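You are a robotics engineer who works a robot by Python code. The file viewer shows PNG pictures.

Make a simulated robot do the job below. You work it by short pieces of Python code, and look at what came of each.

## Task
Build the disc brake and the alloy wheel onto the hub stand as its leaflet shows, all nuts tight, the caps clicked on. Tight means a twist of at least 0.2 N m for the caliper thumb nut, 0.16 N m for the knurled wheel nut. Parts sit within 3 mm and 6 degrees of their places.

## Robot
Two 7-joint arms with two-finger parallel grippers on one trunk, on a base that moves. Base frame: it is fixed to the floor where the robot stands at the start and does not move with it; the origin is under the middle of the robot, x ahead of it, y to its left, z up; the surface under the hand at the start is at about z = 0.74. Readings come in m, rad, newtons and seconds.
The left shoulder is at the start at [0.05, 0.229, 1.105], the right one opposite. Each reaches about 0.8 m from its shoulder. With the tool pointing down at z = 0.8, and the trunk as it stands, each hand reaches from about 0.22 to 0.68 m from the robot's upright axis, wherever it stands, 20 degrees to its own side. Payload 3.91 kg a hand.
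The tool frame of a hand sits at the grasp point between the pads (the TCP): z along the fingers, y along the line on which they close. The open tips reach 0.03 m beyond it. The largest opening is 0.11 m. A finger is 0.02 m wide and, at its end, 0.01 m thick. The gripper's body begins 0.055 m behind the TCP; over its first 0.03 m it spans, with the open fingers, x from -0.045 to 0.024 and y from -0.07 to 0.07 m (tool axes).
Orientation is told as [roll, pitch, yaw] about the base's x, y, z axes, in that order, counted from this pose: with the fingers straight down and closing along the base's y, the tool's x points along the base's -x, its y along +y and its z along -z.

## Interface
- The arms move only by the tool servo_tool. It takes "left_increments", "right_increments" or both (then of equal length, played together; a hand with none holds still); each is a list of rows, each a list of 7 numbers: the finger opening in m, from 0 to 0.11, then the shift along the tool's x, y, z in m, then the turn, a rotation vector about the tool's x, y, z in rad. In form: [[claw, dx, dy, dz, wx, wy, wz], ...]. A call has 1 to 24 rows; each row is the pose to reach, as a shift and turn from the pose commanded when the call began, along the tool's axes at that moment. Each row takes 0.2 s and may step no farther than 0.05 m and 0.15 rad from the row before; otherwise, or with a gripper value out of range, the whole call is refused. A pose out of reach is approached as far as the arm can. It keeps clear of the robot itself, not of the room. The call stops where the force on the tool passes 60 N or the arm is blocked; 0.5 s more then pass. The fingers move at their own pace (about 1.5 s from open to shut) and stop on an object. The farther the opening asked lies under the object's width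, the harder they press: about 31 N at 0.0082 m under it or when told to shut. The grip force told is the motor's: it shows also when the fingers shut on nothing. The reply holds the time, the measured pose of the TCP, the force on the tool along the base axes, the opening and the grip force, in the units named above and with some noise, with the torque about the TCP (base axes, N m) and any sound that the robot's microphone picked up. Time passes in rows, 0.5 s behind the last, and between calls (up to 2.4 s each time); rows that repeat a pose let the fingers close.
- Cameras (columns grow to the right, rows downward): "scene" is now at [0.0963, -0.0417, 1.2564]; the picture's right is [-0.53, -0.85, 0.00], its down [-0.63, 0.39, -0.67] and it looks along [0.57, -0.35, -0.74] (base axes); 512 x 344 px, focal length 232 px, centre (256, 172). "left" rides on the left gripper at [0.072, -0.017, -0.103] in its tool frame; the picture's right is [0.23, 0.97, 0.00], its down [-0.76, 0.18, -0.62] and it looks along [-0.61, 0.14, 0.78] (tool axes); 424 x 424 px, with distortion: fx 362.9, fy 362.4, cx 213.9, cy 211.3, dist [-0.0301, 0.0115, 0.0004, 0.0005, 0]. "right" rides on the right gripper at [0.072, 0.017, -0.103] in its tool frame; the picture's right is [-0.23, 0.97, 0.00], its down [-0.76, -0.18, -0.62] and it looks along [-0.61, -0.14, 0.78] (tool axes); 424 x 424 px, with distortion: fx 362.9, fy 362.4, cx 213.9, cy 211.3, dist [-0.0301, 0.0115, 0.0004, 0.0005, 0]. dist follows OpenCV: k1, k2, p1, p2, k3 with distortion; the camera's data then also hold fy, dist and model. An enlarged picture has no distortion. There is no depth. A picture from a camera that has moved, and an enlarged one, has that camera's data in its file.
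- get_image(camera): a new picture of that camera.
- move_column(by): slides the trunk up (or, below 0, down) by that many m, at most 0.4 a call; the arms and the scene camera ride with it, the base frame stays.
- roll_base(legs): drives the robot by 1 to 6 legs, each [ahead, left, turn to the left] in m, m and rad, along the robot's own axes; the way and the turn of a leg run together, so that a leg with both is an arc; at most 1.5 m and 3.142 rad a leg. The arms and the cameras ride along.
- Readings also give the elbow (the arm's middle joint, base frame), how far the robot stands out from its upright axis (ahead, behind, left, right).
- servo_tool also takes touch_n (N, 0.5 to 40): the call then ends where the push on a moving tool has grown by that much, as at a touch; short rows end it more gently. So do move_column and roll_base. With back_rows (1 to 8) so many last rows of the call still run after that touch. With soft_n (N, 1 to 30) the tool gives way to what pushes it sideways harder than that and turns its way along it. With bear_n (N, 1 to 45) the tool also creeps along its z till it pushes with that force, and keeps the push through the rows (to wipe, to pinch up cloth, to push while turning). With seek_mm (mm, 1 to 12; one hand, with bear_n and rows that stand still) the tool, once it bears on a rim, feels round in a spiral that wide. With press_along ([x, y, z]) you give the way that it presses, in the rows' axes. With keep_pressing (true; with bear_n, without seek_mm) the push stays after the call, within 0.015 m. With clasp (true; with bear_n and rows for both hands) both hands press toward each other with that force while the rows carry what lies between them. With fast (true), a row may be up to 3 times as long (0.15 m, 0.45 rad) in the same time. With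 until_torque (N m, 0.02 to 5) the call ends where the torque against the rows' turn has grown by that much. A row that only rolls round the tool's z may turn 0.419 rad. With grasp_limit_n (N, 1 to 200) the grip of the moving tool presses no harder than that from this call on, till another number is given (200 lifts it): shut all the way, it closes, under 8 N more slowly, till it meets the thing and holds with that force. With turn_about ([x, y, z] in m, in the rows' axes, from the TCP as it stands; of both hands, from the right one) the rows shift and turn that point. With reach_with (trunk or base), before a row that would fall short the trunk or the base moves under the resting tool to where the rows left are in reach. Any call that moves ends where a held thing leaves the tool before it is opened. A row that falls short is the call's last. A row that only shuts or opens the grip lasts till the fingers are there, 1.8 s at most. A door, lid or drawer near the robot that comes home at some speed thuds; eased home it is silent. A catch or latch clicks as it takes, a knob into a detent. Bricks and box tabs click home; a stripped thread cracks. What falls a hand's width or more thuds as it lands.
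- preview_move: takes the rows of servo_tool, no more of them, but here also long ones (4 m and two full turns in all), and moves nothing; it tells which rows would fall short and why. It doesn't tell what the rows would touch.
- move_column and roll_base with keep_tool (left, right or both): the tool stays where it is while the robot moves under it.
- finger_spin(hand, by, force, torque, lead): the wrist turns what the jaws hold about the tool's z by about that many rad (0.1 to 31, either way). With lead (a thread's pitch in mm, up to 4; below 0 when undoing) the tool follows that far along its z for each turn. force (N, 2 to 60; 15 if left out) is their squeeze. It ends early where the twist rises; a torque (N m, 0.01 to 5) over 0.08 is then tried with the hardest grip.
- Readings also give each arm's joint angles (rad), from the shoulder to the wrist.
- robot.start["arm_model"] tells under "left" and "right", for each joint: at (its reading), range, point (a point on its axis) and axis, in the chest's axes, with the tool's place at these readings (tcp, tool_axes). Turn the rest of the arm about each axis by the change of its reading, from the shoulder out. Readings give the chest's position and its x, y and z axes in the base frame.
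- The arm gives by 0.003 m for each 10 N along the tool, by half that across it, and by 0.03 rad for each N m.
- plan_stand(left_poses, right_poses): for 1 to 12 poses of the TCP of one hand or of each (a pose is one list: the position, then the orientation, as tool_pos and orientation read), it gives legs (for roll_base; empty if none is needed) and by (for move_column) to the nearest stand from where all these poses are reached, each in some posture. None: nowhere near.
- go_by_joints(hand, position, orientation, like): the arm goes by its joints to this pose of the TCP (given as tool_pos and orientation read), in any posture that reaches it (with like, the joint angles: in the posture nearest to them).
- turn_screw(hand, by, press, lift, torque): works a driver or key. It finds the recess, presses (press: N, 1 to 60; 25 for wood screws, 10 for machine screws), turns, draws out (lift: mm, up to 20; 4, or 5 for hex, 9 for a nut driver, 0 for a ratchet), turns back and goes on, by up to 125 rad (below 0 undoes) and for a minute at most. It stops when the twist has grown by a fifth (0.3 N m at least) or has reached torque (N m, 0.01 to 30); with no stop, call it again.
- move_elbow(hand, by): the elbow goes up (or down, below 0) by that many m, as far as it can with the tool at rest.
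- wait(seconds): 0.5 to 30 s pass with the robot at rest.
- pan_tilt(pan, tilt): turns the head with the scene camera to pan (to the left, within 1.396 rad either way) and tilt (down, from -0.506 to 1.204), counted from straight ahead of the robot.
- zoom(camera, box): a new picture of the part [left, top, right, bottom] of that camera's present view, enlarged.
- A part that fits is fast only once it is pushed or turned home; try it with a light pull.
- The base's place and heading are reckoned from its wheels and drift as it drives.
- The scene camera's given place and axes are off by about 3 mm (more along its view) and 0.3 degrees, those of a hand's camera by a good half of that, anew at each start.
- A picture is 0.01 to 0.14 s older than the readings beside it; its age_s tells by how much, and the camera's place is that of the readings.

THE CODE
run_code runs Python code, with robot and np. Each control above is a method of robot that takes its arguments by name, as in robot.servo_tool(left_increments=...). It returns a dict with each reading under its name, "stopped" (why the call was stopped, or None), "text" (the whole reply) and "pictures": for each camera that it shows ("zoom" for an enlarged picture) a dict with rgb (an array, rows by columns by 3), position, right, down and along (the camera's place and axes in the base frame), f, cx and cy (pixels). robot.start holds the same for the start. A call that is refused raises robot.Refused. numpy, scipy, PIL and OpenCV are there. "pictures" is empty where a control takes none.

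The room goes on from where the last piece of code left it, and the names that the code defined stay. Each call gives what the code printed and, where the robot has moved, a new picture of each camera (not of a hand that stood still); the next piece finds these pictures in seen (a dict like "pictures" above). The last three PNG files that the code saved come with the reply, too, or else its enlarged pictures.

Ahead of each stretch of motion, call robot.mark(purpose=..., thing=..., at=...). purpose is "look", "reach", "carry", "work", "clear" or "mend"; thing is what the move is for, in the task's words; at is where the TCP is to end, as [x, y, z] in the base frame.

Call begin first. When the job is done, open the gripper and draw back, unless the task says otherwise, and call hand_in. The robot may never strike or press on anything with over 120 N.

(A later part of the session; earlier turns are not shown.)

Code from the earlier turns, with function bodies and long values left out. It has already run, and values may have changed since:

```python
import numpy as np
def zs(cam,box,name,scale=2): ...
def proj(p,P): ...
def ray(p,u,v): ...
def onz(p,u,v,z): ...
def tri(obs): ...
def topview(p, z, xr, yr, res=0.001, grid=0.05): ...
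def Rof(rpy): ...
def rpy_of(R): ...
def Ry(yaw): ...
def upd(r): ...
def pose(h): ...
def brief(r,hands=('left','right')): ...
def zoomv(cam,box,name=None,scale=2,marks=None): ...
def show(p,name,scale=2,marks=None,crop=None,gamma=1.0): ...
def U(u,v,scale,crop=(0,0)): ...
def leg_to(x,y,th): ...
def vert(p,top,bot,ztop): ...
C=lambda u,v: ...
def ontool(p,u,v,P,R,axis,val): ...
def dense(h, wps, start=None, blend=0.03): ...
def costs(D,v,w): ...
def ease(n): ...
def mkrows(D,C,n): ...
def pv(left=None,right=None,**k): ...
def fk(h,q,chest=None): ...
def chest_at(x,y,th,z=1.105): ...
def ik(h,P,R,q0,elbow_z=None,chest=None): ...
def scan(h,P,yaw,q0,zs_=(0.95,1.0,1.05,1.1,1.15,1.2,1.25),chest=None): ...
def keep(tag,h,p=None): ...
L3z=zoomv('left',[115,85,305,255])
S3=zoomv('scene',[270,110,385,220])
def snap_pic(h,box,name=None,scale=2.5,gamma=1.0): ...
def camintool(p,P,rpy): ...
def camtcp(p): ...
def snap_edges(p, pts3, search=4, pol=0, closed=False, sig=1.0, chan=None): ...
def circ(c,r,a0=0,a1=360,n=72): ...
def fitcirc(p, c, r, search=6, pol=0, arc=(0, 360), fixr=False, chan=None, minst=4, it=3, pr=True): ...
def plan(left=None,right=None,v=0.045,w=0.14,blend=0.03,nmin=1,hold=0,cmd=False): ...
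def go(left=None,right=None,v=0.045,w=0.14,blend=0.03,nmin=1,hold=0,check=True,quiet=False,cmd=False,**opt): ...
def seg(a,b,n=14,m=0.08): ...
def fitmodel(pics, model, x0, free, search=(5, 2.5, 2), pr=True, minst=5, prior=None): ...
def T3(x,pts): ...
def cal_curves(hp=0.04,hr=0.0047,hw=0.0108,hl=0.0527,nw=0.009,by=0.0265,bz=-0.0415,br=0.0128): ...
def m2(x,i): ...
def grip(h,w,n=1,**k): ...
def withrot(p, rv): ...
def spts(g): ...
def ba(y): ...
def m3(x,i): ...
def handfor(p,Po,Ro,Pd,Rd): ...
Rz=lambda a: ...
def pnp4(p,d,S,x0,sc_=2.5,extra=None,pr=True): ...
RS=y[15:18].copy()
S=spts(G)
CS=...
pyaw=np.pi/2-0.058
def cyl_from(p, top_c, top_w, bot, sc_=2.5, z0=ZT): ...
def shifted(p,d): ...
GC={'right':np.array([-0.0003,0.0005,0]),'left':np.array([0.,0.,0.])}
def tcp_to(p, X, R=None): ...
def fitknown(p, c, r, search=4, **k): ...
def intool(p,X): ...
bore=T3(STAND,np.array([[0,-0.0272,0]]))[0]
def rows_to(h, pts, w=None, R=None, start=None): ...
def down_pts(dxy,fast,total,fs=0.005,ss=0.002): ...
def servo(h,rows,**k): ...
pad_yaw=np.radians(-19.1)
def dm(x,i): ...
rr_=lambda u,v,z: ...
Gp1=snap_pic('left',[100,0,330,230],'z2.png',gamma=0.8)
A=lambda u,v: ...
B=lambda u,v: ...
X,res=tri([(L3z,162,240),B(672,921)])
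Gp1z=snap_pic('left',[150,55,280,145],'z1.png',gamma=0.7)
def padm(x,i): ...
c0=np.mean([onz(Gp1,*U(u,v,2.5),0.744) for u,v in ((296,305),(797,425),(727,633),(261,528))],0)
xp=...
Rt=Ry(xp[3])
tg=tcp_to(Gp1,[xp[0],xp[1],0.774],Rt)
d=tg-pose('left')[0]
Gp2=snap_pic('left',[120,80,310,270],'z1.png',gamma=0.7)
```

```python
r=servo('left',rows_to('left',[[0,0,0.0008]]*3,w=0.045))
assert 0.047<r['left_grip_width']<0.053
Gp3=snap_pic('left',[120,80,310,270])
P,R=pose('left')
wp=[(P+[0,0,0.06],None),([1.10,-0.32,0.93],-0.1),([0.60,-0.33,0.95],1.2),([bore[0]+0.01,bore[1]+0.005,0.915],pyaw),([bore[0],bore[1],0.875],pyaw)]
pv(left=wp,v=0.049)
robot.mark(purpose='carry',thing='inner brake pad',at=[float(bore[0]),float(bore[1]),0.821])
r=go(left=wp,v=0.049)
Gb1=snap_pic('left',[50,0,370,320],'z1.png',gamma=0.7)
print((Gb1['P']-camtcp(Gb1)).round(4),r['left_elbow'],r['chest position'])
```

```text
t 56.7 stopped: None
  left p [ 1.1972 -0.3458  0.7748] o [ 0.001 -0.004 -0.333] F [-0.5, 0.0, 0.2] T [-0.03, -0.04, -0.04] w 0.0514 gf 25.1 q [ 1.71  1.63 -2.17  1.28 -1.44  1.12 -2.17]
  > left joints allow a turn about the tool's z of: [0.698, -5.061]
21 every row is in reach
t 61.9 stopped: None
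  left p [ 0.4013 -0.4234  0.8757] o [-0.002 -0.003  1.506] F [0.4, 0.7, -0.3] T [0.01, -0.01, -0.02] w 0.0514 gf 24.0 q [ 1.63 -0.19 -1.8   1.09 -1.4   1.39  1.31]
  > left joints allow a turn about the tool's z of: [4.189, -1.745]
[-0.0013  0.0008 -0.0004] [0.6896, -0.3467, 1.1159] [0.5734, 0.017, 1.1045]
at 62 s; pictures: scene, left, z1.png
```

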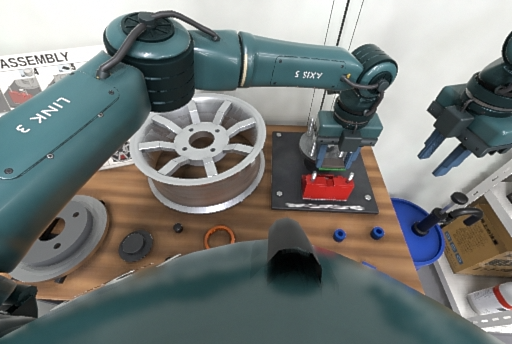

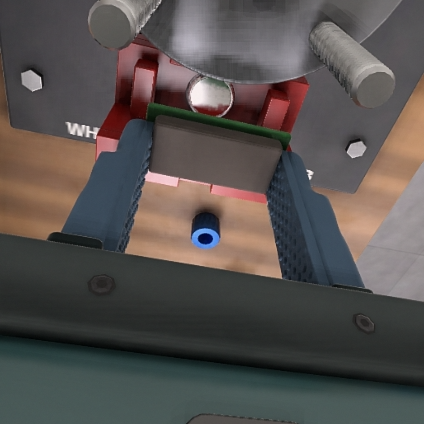

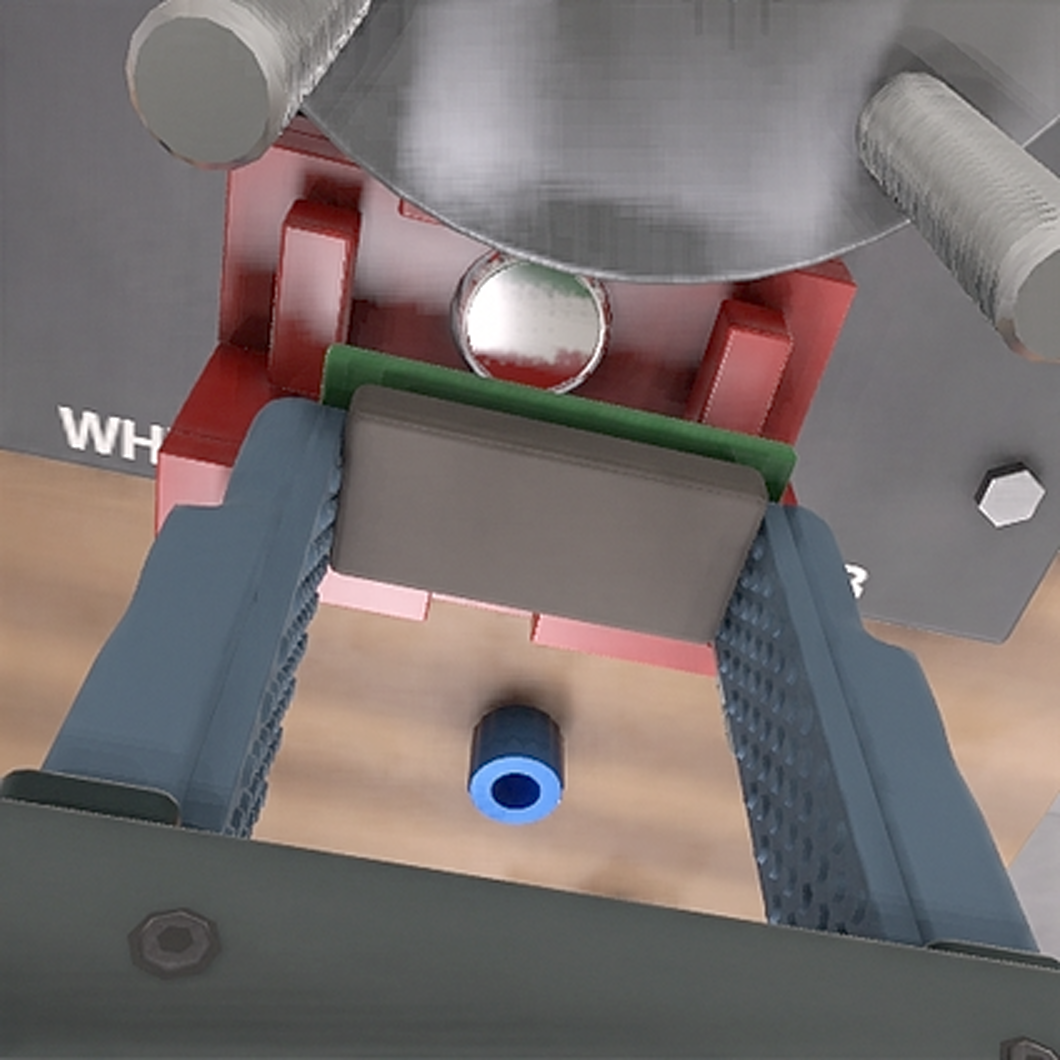

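```python
CS.update({'n+':[0.009,0.0109,0],'n-':[-0.009,0.0109,0]})
xk=pnp4(Gb1,{'tb+':(160,454),'s-':(855,287),'j+':(219,342),'n+':(426,619),'n-':(531,641),'lug+':(353,236),'lug-':(728,327)},CS,[0.4045,-0.3975,0.819,-0.058])
b=T3(xk,np.array([CS['bore']]))[0]
pt,_=fitcirc(Gb1,b+[0,0,0.002],0.0115,search=2)
cp=camtcp(Gb1)+Gb1['R']@np.array([-0.0027,0.0002,0.0353])
xq=fitmodel([Gb1],padm,[*cp,rpy_of(Gb1['R'])[2],*xp[4:]],[0,1,3],search=(4,2,2),minst=3)
show(Gb1,'z1.png',2.5,marks=[a for a,_,_ in padm(xq,0)]+[circ(b,0.0136)],gamma=0.7)
print('bore',b.round(4),'pad bottom',xq[:4].round(4),'yaw diff',xq[3]-np.pi/2-xk[3])
```

```text
[ 0.4064 -0.3944  0.8171 -0.0611] rms 0.70
circle [ 0.4041 -0.4212  0.7777] d 0.0226 n 59 mad 0.28mm
fit n 67 mad px 0.81 [ 0.4028 -0.4197  0.8408  1.5125  0.0292  0.0135  0.0058  0.0259  0.0118
  0.011 ]
bore [ 0.4047 -0.4216  0.7757] pad bottom [ 0.4028 -0.4197  0.8408  1.5125] yaw diff 0.002821589323015558
at 62 s; pictures: z1.png
```

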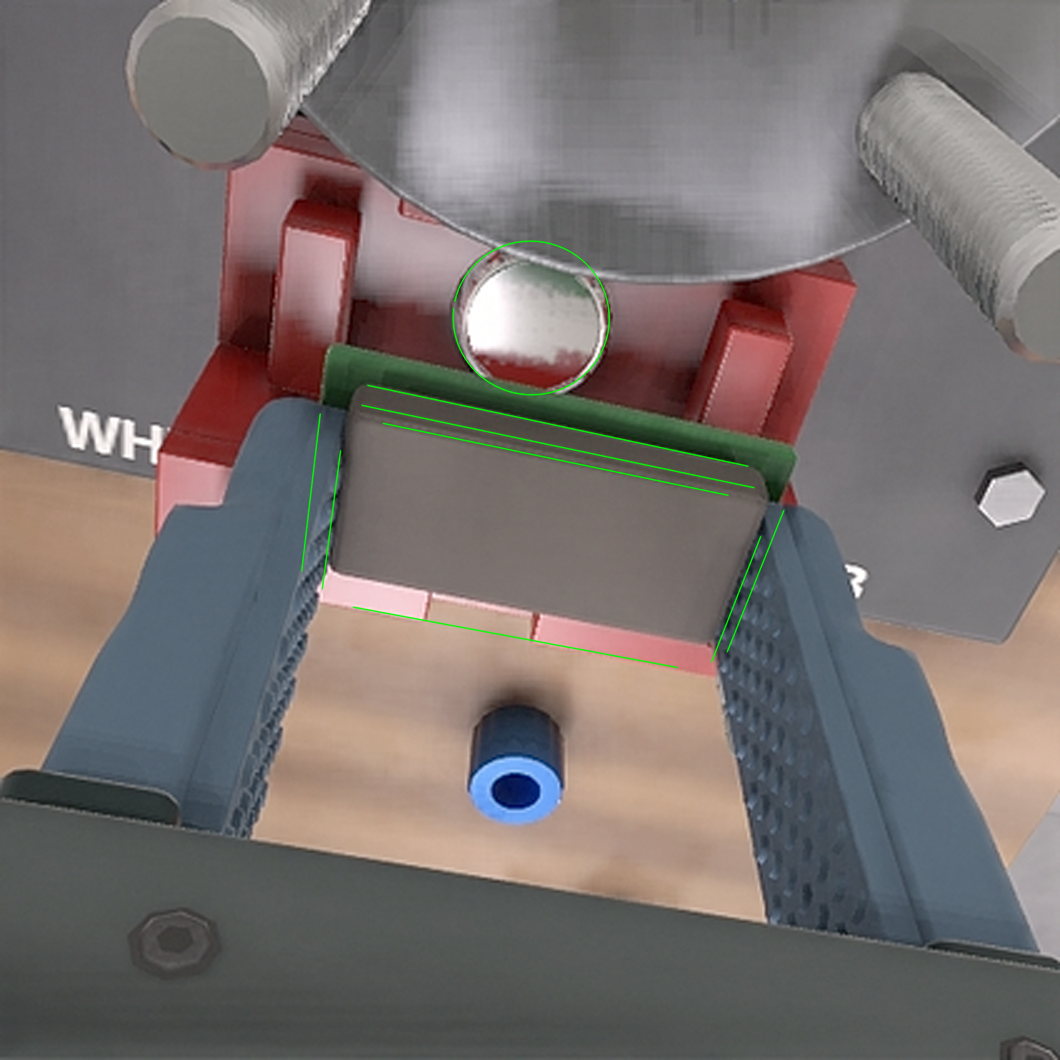

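```python
xq0=xq.copy(); xq0[1]-=0.0045
xq=fitmodel([Gb1],padm,xq0,[0,1,3],search=(3,2,2),minst=3)
print(intool(Gb1,xq[:3]).round(4))
xq2=fitmodel([Gp2],padm,xp,[0,1,2,3],search=(6,3,2),minst=3); print(intool(Gp2,xq2[:3]).round(4))
xq3=fitmodel([Gp3],padm,xq2,[0,1,3],search=(6,3,2),minst=3); print(intool(Gp3,xq3[:3]).round(4))
show(Gb1,'z1.png',2.5,marks=[a for a,_,_ in padm(xq,0)]+[circ(b,0.0136)],gamma=0.7)
show(Gp2,'z2.png',2.5,marks=[a for a,_,_ in padm(xq2,0)],gamma=0.7)
```

```text
fit n 74 mad px 0.26 [ 0.4033 -0.4242  0.8408  1.5076  0.0292  0.0135  0.0058  0.0259  0.0118
  0.011 ]
[ 0.0001 -0.0006  0.0353]
fit n 81 mad px 0.37 [ 1.1998 -0.3467  0.7365 -0.3327  0.0292  0.0135  0.0058  0.0259  0.0118
  0.011 ]
[-0.0027  0.0009  0.038 ]
fit n 73 mad px 0.74 [ 1.2003 -0.3467  0.7365 -0.334   0.0292  0.0135  0.0058  0.0259  0.0118
  0.011 ]
[-0.0026  0.0001  0.0392]
at 62 s; pictures: z1.png, z2.png
```

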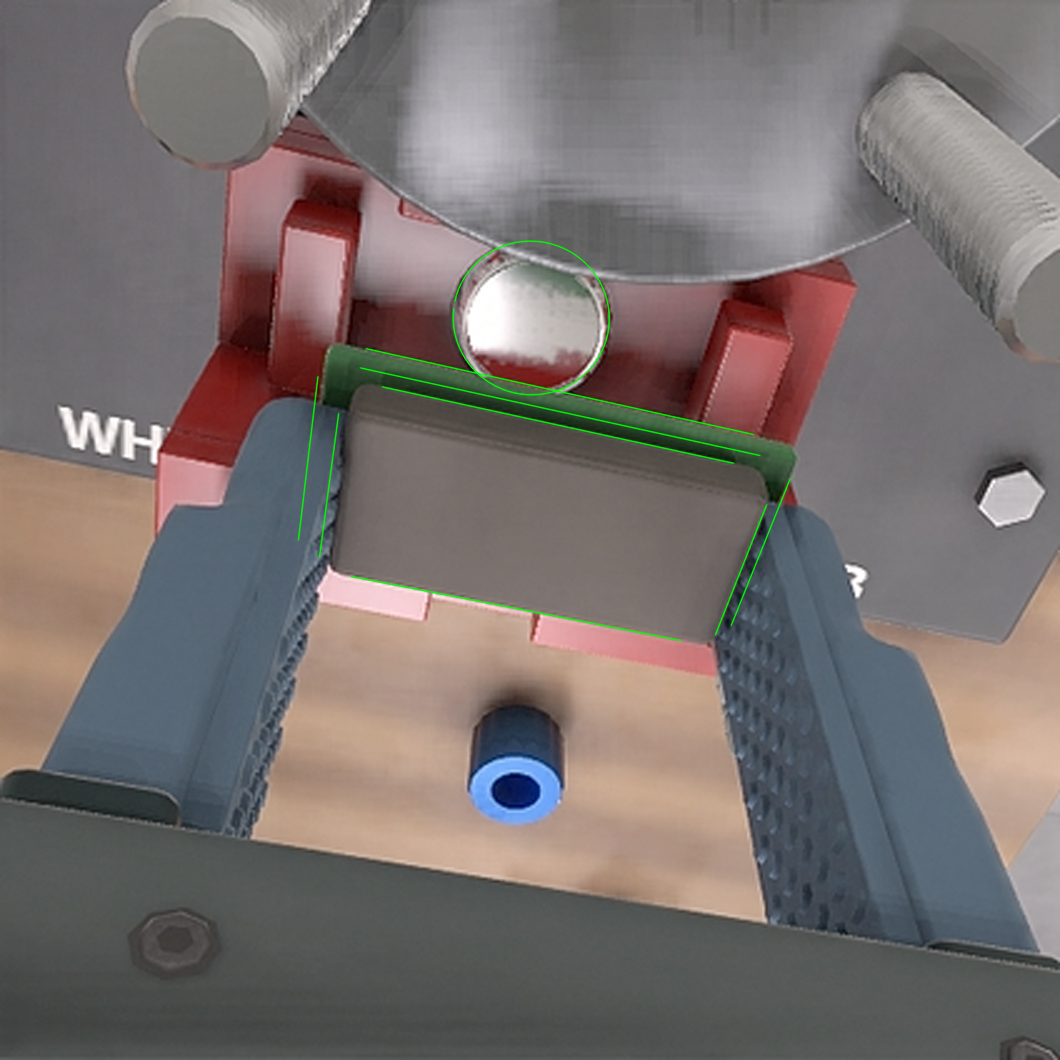

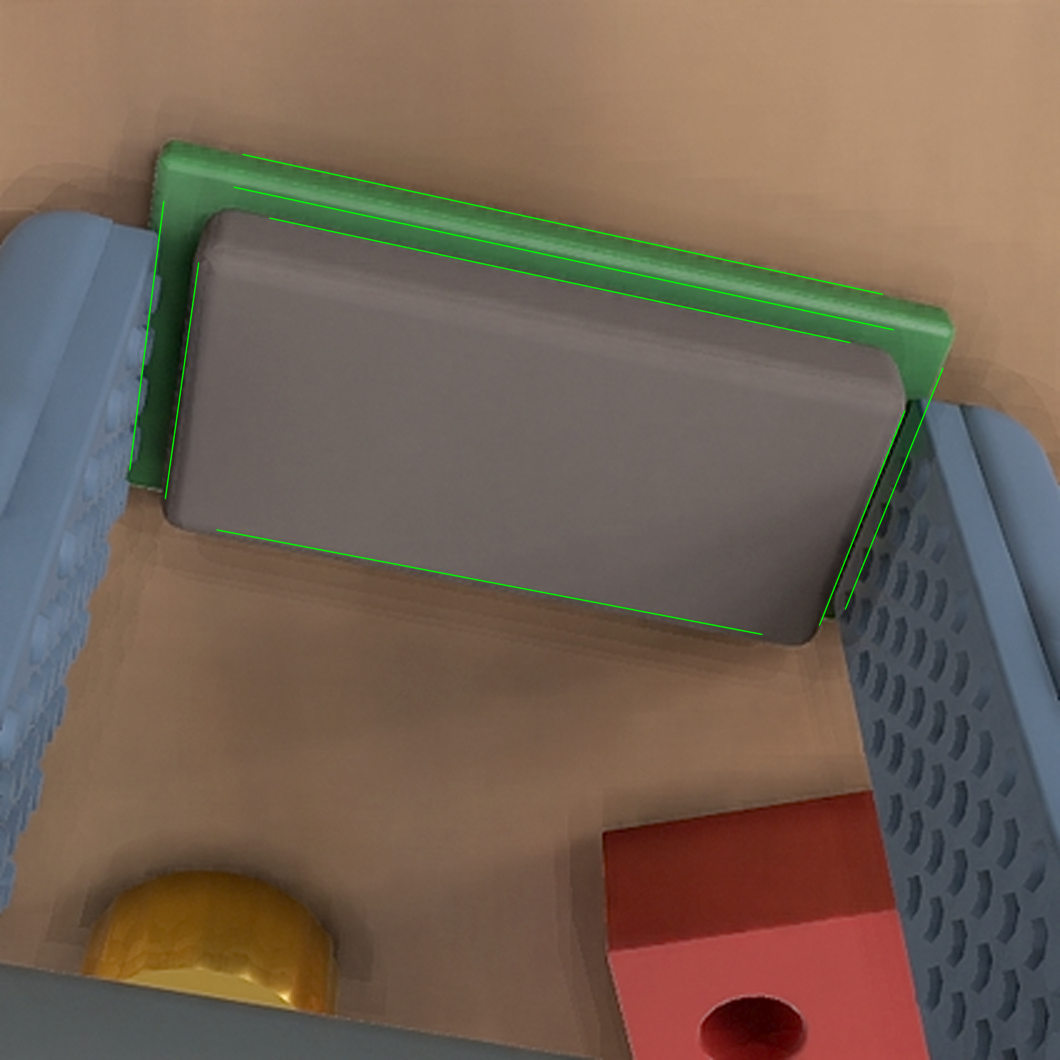

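```python
def lenat(p,a,b,z): return np.linalg.norm(onz(p,*U(*a,2.5),z)-onz(p,*U(*b,2.5),z))
for z in (0.735,0.737,0.739,0.741): print(z,lenat(Gp1z,(118,227),(998,438),z).round(4),lenat(Gp2,(168,141),(947,311),z).round(4))
cb=camtcp(Gb1)+Gb1['R']@np.array([-0.0013,0,0.0375])
m=(onz(Gb1,*U(330,344,2.5),cb[2])+onz(Gb1,*U(794,448,2.5),cb[2]))/2; print(m,cb)
d=np.array([0.4044-m[0]-0.0008,-0.4214-cb[1]]); print(d)
tot=cb[2]-(0.8171-0.0285-0.0055); print(tot)
z0=camtcp(Gb1)[2]
r=servo('left',rows_to('left',down_pts(d,0.045,tot+0.005)),touch_n=4)
Gb2=snap_pic('left',[50,0,370,320],'z1.png',gamma=0.7); print(z0-camtcp(Gb2)[2])
Sy=zoomv('scene',[280,130,400,215],'z2.png',2.5)
```

```text
0.735 0.0601 0.0605
0.737 0.0595 0.0596
0.739 0.0589 0.0588
0.741 0.0583 0.0579
[ 0.40157482 -0.43616172  0.83858681] [ 0.40278964 -0.42275087  0.83858681]
[0.00202518 0.00135087]
0.055486813093984066
t 65.3 stopped: stopped in row 14 (left hand): the force on the tool changed by as much as was asked; the commanded pose now lies on the row's line, as far along as the tool got
  left p [ 0.4043 -0.4212  0.827 ] o [-0.004 -0.003  1.506] F [-0.7, 0.2, 0.2] T [-0.01, -0.04, 0.01] w 0.0514 gf 24.1 q [ 1.55 -0.2  -1.86  1.08 -1.45  1.32  1.31]
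  > left joints allow a turn about the tool's z of: [4.189, -1.745]
  > stopped in row 14 (left hand): the force on the tool changed by as much as was asked; the commanded pose now lies on the row's line, as far along as the tool got
0.04793338169214523
at 65 s; pictures: scene, left, z1.png, z2.png
```

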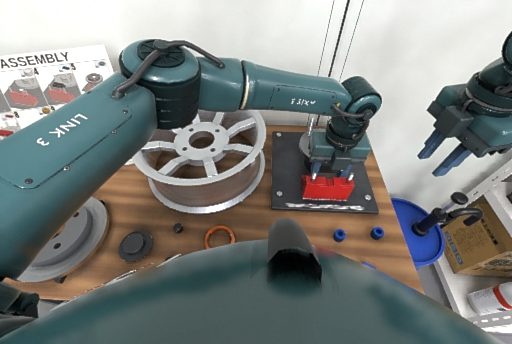

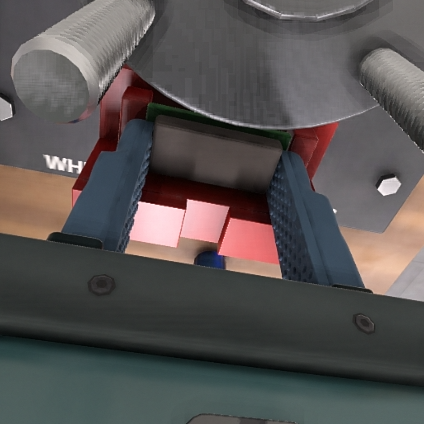

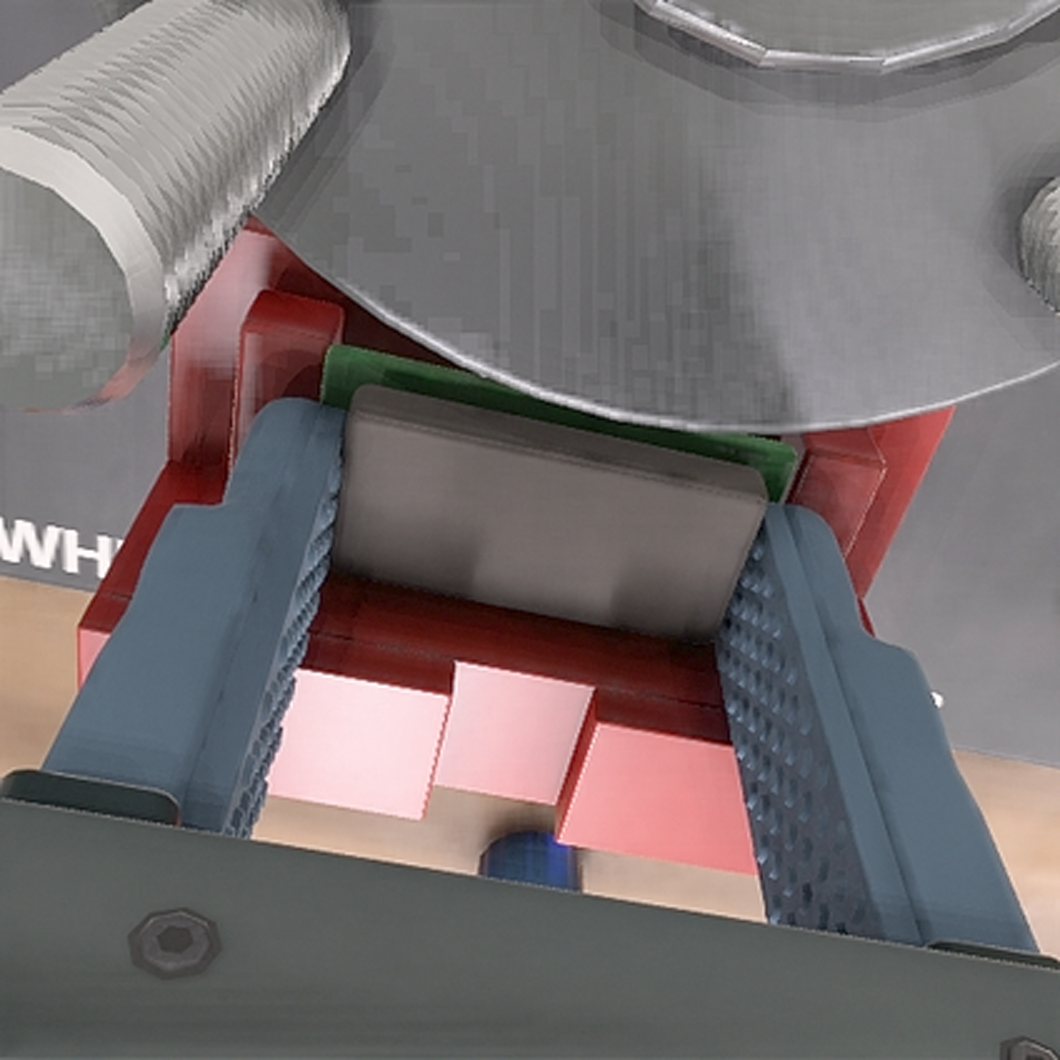

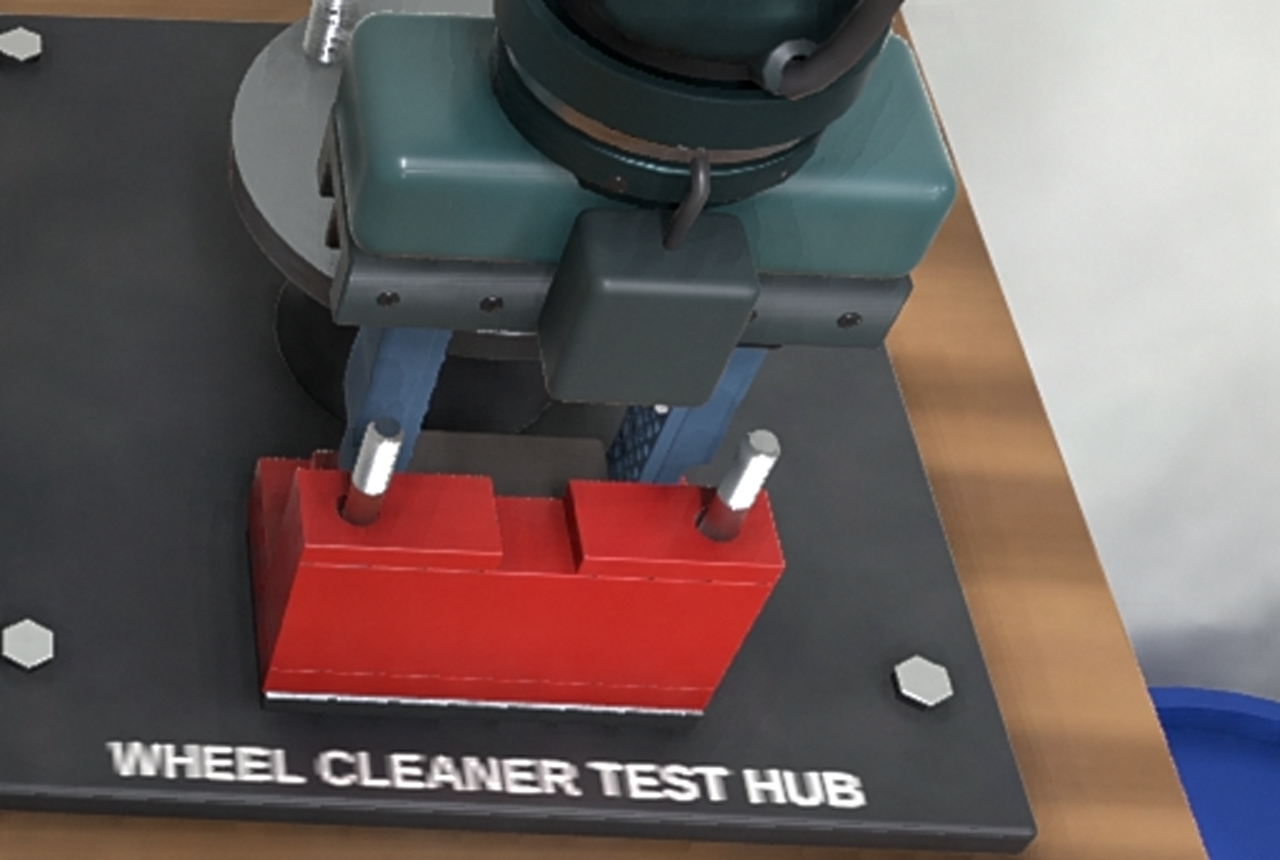

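```python
Ga=snap_pic('left',[110,75,190,155],'z1.png',gamma=0.6)
Gb=snap_pic('left',[250,100,330,180],'z2.png',gamma=0.6)
```

```text
at 65 s; pictures: z1.png, z2.png
```

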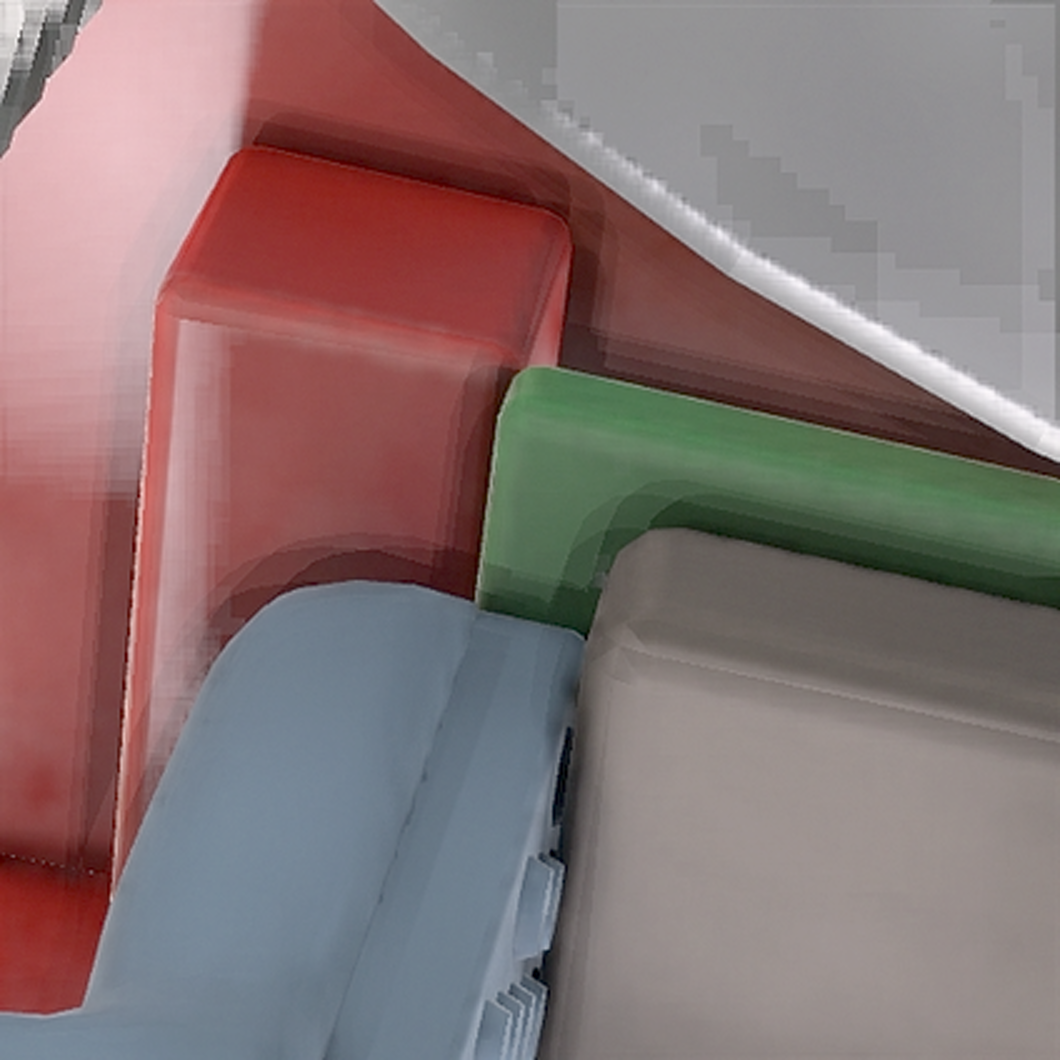

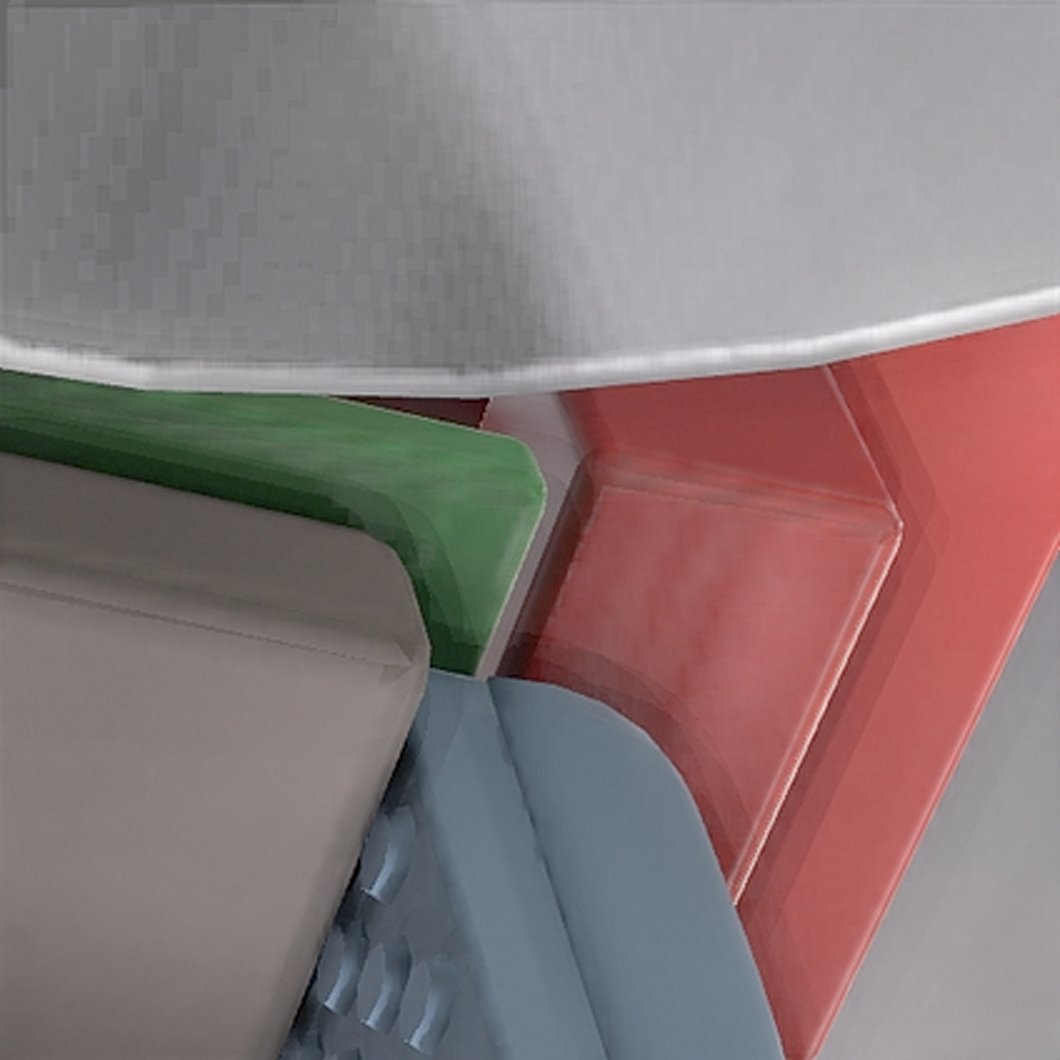

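```python
pts=[[-0.0011,-0.0004,0.0003],[-0.0011,-0.0004,-0.001]]+[[-0.0011,-0.0004,-z] for z in np.arange(0.003,0.0131,0.002)]
z0=camtcp(Gb2)[2]
r=servo('left',rows_to('left',pts),touch_n=4)
Gb3=snap_pic('left',[90,50,340,300],'z1.png',gamma=0.6); print(z0-camtcp(Gb3)[2])
```

```text
t 67.0 stopped: stopped in row 6 (left hand): the force on the tool changed by as much as was asked; the commanded pose now lies on the row's line, as far along as the tool got
  left p [ 0.4029 -0.4215  0.8232] o [-0.002 -0.003  1.506] F [1.2, -0.7, 0.5] T [0.0, 0.05, 0.01] w 0.0514 gf 24.4 q [ 1.54 -0.2  -1.86  1.07 -1.46  1.31  1.31]
  > left joints allow a turn about the tool's z of: [4.189, -1.745]
  > stopped in row 6 (left hand): the force on the tool changed by as much as was asked; the commanded pose now lies on the row's line, as far along as the tool got
0.004066618307854819
at 67 s; pictures: scene, left, z1.png
```

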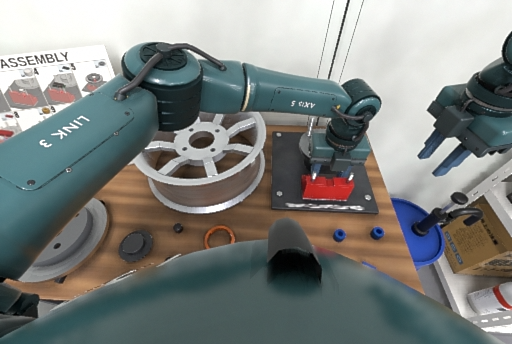

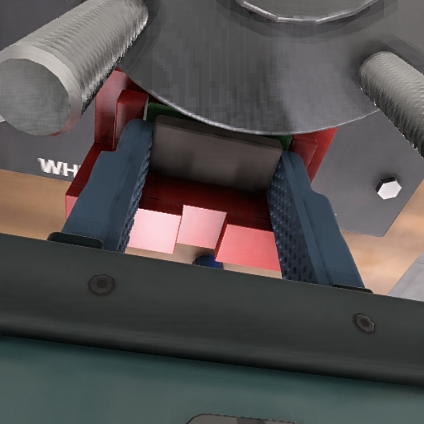

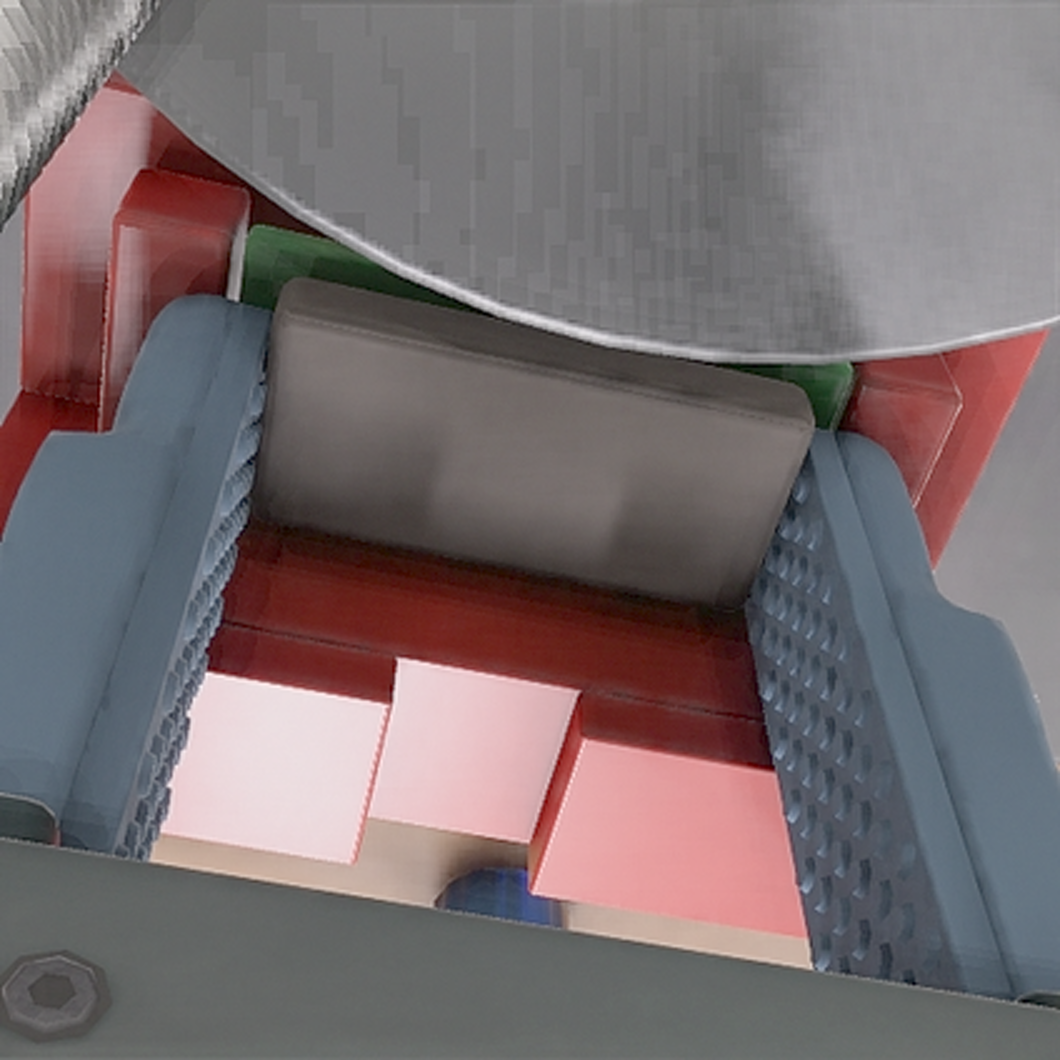

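```python
P,R=pose('left')
robot.mark(purpose='clear',thing='inner brake pad',at=[float(P[0]),float(P[1]),0.895])
r=servo('left',rows_to('left',[[0,0,0.0004]]*3+[[0,0,0.01],[0,0,0.035],[0,0,0.06],[0,0,0.072]],w=0.059))
Gb4=snap_pic('left',[110,10,320,220],'z1.png',gamma=0.6)
Sy=zoomv('scene',[295,160,375,215],'z2.png',2.5)
```

```text
t 69.0 stopped: None
  left p [ 0.4021 -0.4197  0.8921] o [ 0.    -0.002  1.506] F [0.3, 0.2, 1.1] T [0.03, -0.02, 0.02] w 0.0593 gf 0.1 q [ 1.66 -0.18 -1.78  1.13 -1.39  1.41  1.33]
  > left joints allow a turn about the tool's z of: [4.189, -1.745]
at 69 s; pictures: scene, left, z1.png, z2.png
```

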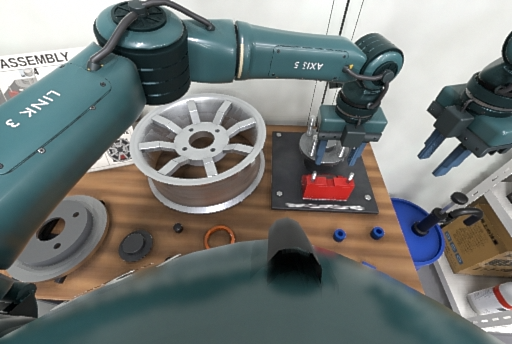

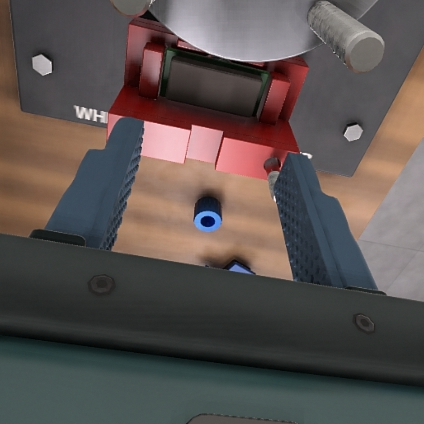

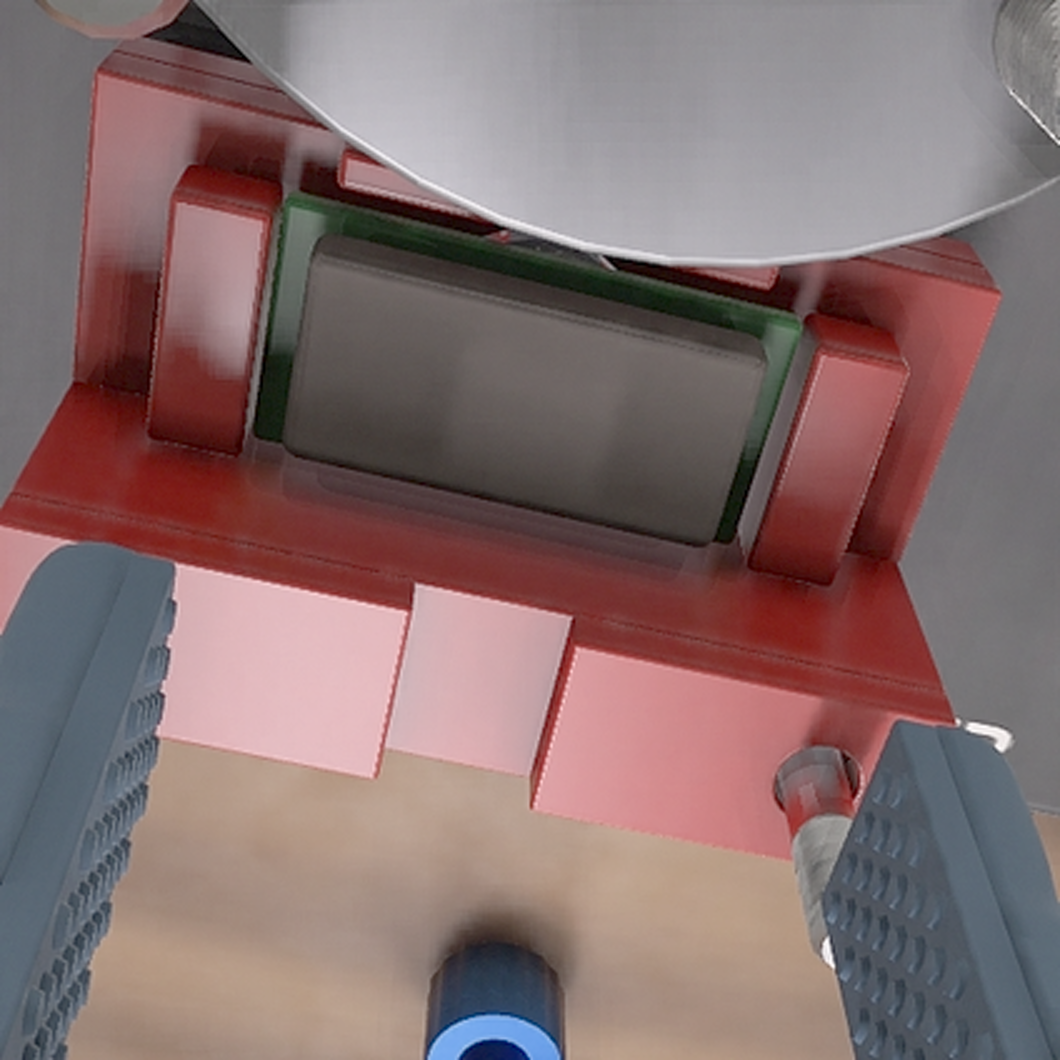

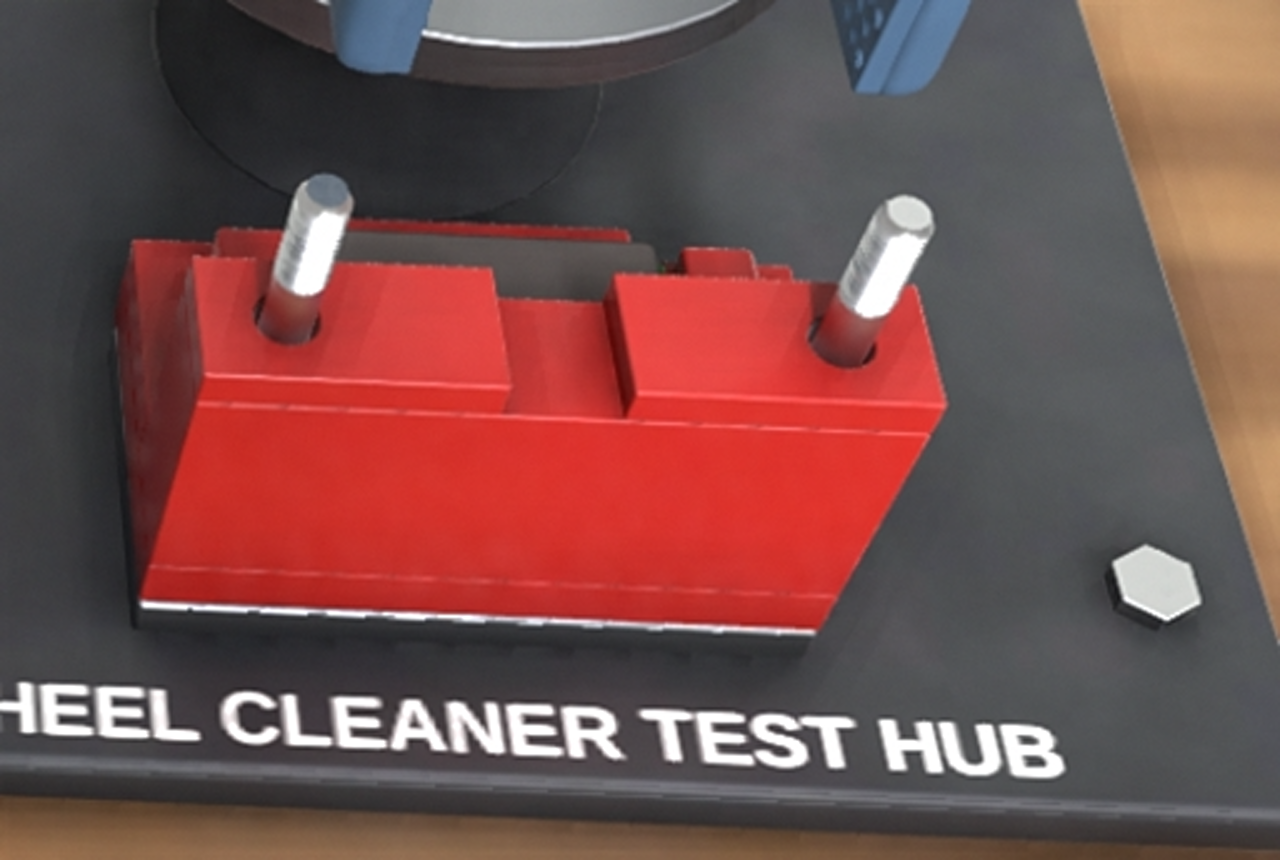

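```python
xk=pnp4(Gb4,{'s+':(96,71),'s-':(1001,291),'j+':(76,382),'j-':(895,561),'n+':(377,778),'n-':(531,808),'lug+':(270,218),'lug-':(816,354)},CS,[0.4045,-0.3975,0.819,-0.058])
b=T3(xk,np.array([CS['bore']]))[0]
PS={'a':[-0.0135,0.029,0.003],'b':[-0.0135,-0.029,0.003],'c':[0.0135,-0.029,0.003],'d':[0.0135,0.029,0.003]}
PS={'a':[0.029,-0.0135,0.003],'b':[-0.029,-0.0135,0.003],'c':[-0.029,0.0135,0.003],'d':[0.029,0.0135,0.003]}
xq=pnp4(Gb4,{'a':(285,204),'b':(803,325),'c':(735,543),'d':(253,434)},PS,[*b,-0.058]); print('pad bottom minus bore top',(xq[:3]-b).round(4))
# hub in the head camera picture S3
q=withrot(S3,RS)
Sfit=fitmodel([q],lambda x,i:[(T3(x,a),b_,c_) for a,b_,c_ in [(circ(S[k],0.003),True,0) for k in('pin+','pin-')]+[(seg(S['p+f'],S['p-f']),False,0),(seg(S['p+b'],S['p-b']),False,0),(seg(S['p+f'],S['p+b']),False,0),(seg(S['p-f'],S['p-b']),False,0),(seg(S['c+f'],S['c+b']),False,0),(seg(S['c-f'],S['c-b']),False,0),(seg(S['c+b'],S['c-b']),False,0)]],[0.403,-0.3987,0.7645,-0.06],range(4),search=(4,2,2))
def hubm(x,i):
    c=np.array([0,-x[4],0])
    return [(T3(Sfit,a),b_,0) for a,b_ in [(circ(c+[0,0,x[0]],x[1]),True),(circ(c+[0,0,x[2]],x[3]),True),(circ(c+[0,0,x[0]],x[3],20,130,20),False)]]
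xh=fitmodel([q],hubm,[0.064,0.065,0.081,0.027,0.1137],range(4),search=(8,4,2))
show(q,'z1.png',2.5,marks=[a for a,_,_ in hubm(xh,0)]+[T3(Sfit,circ(S[k],0.005)) for k in('st++','st+-','st-+','st--')])
```

```text
[ 0.4058 -0.3946  0.8195 -0.0584] rms 0.92
[ 0.4048 -0.4217  0.7879 -0.0587] rms 1.27
pad bottom minus bore top [ 0.0006 -0.      0.0098]
fit n 233 mad px 0.35 [ 0.4032 -0.3974  0.7664 -0.0572]
fit n 154 mad px 0.31 [0.0642 0.0622 0.081  0.0271 0.1137]
at 69 s; pictures: z1.png
```

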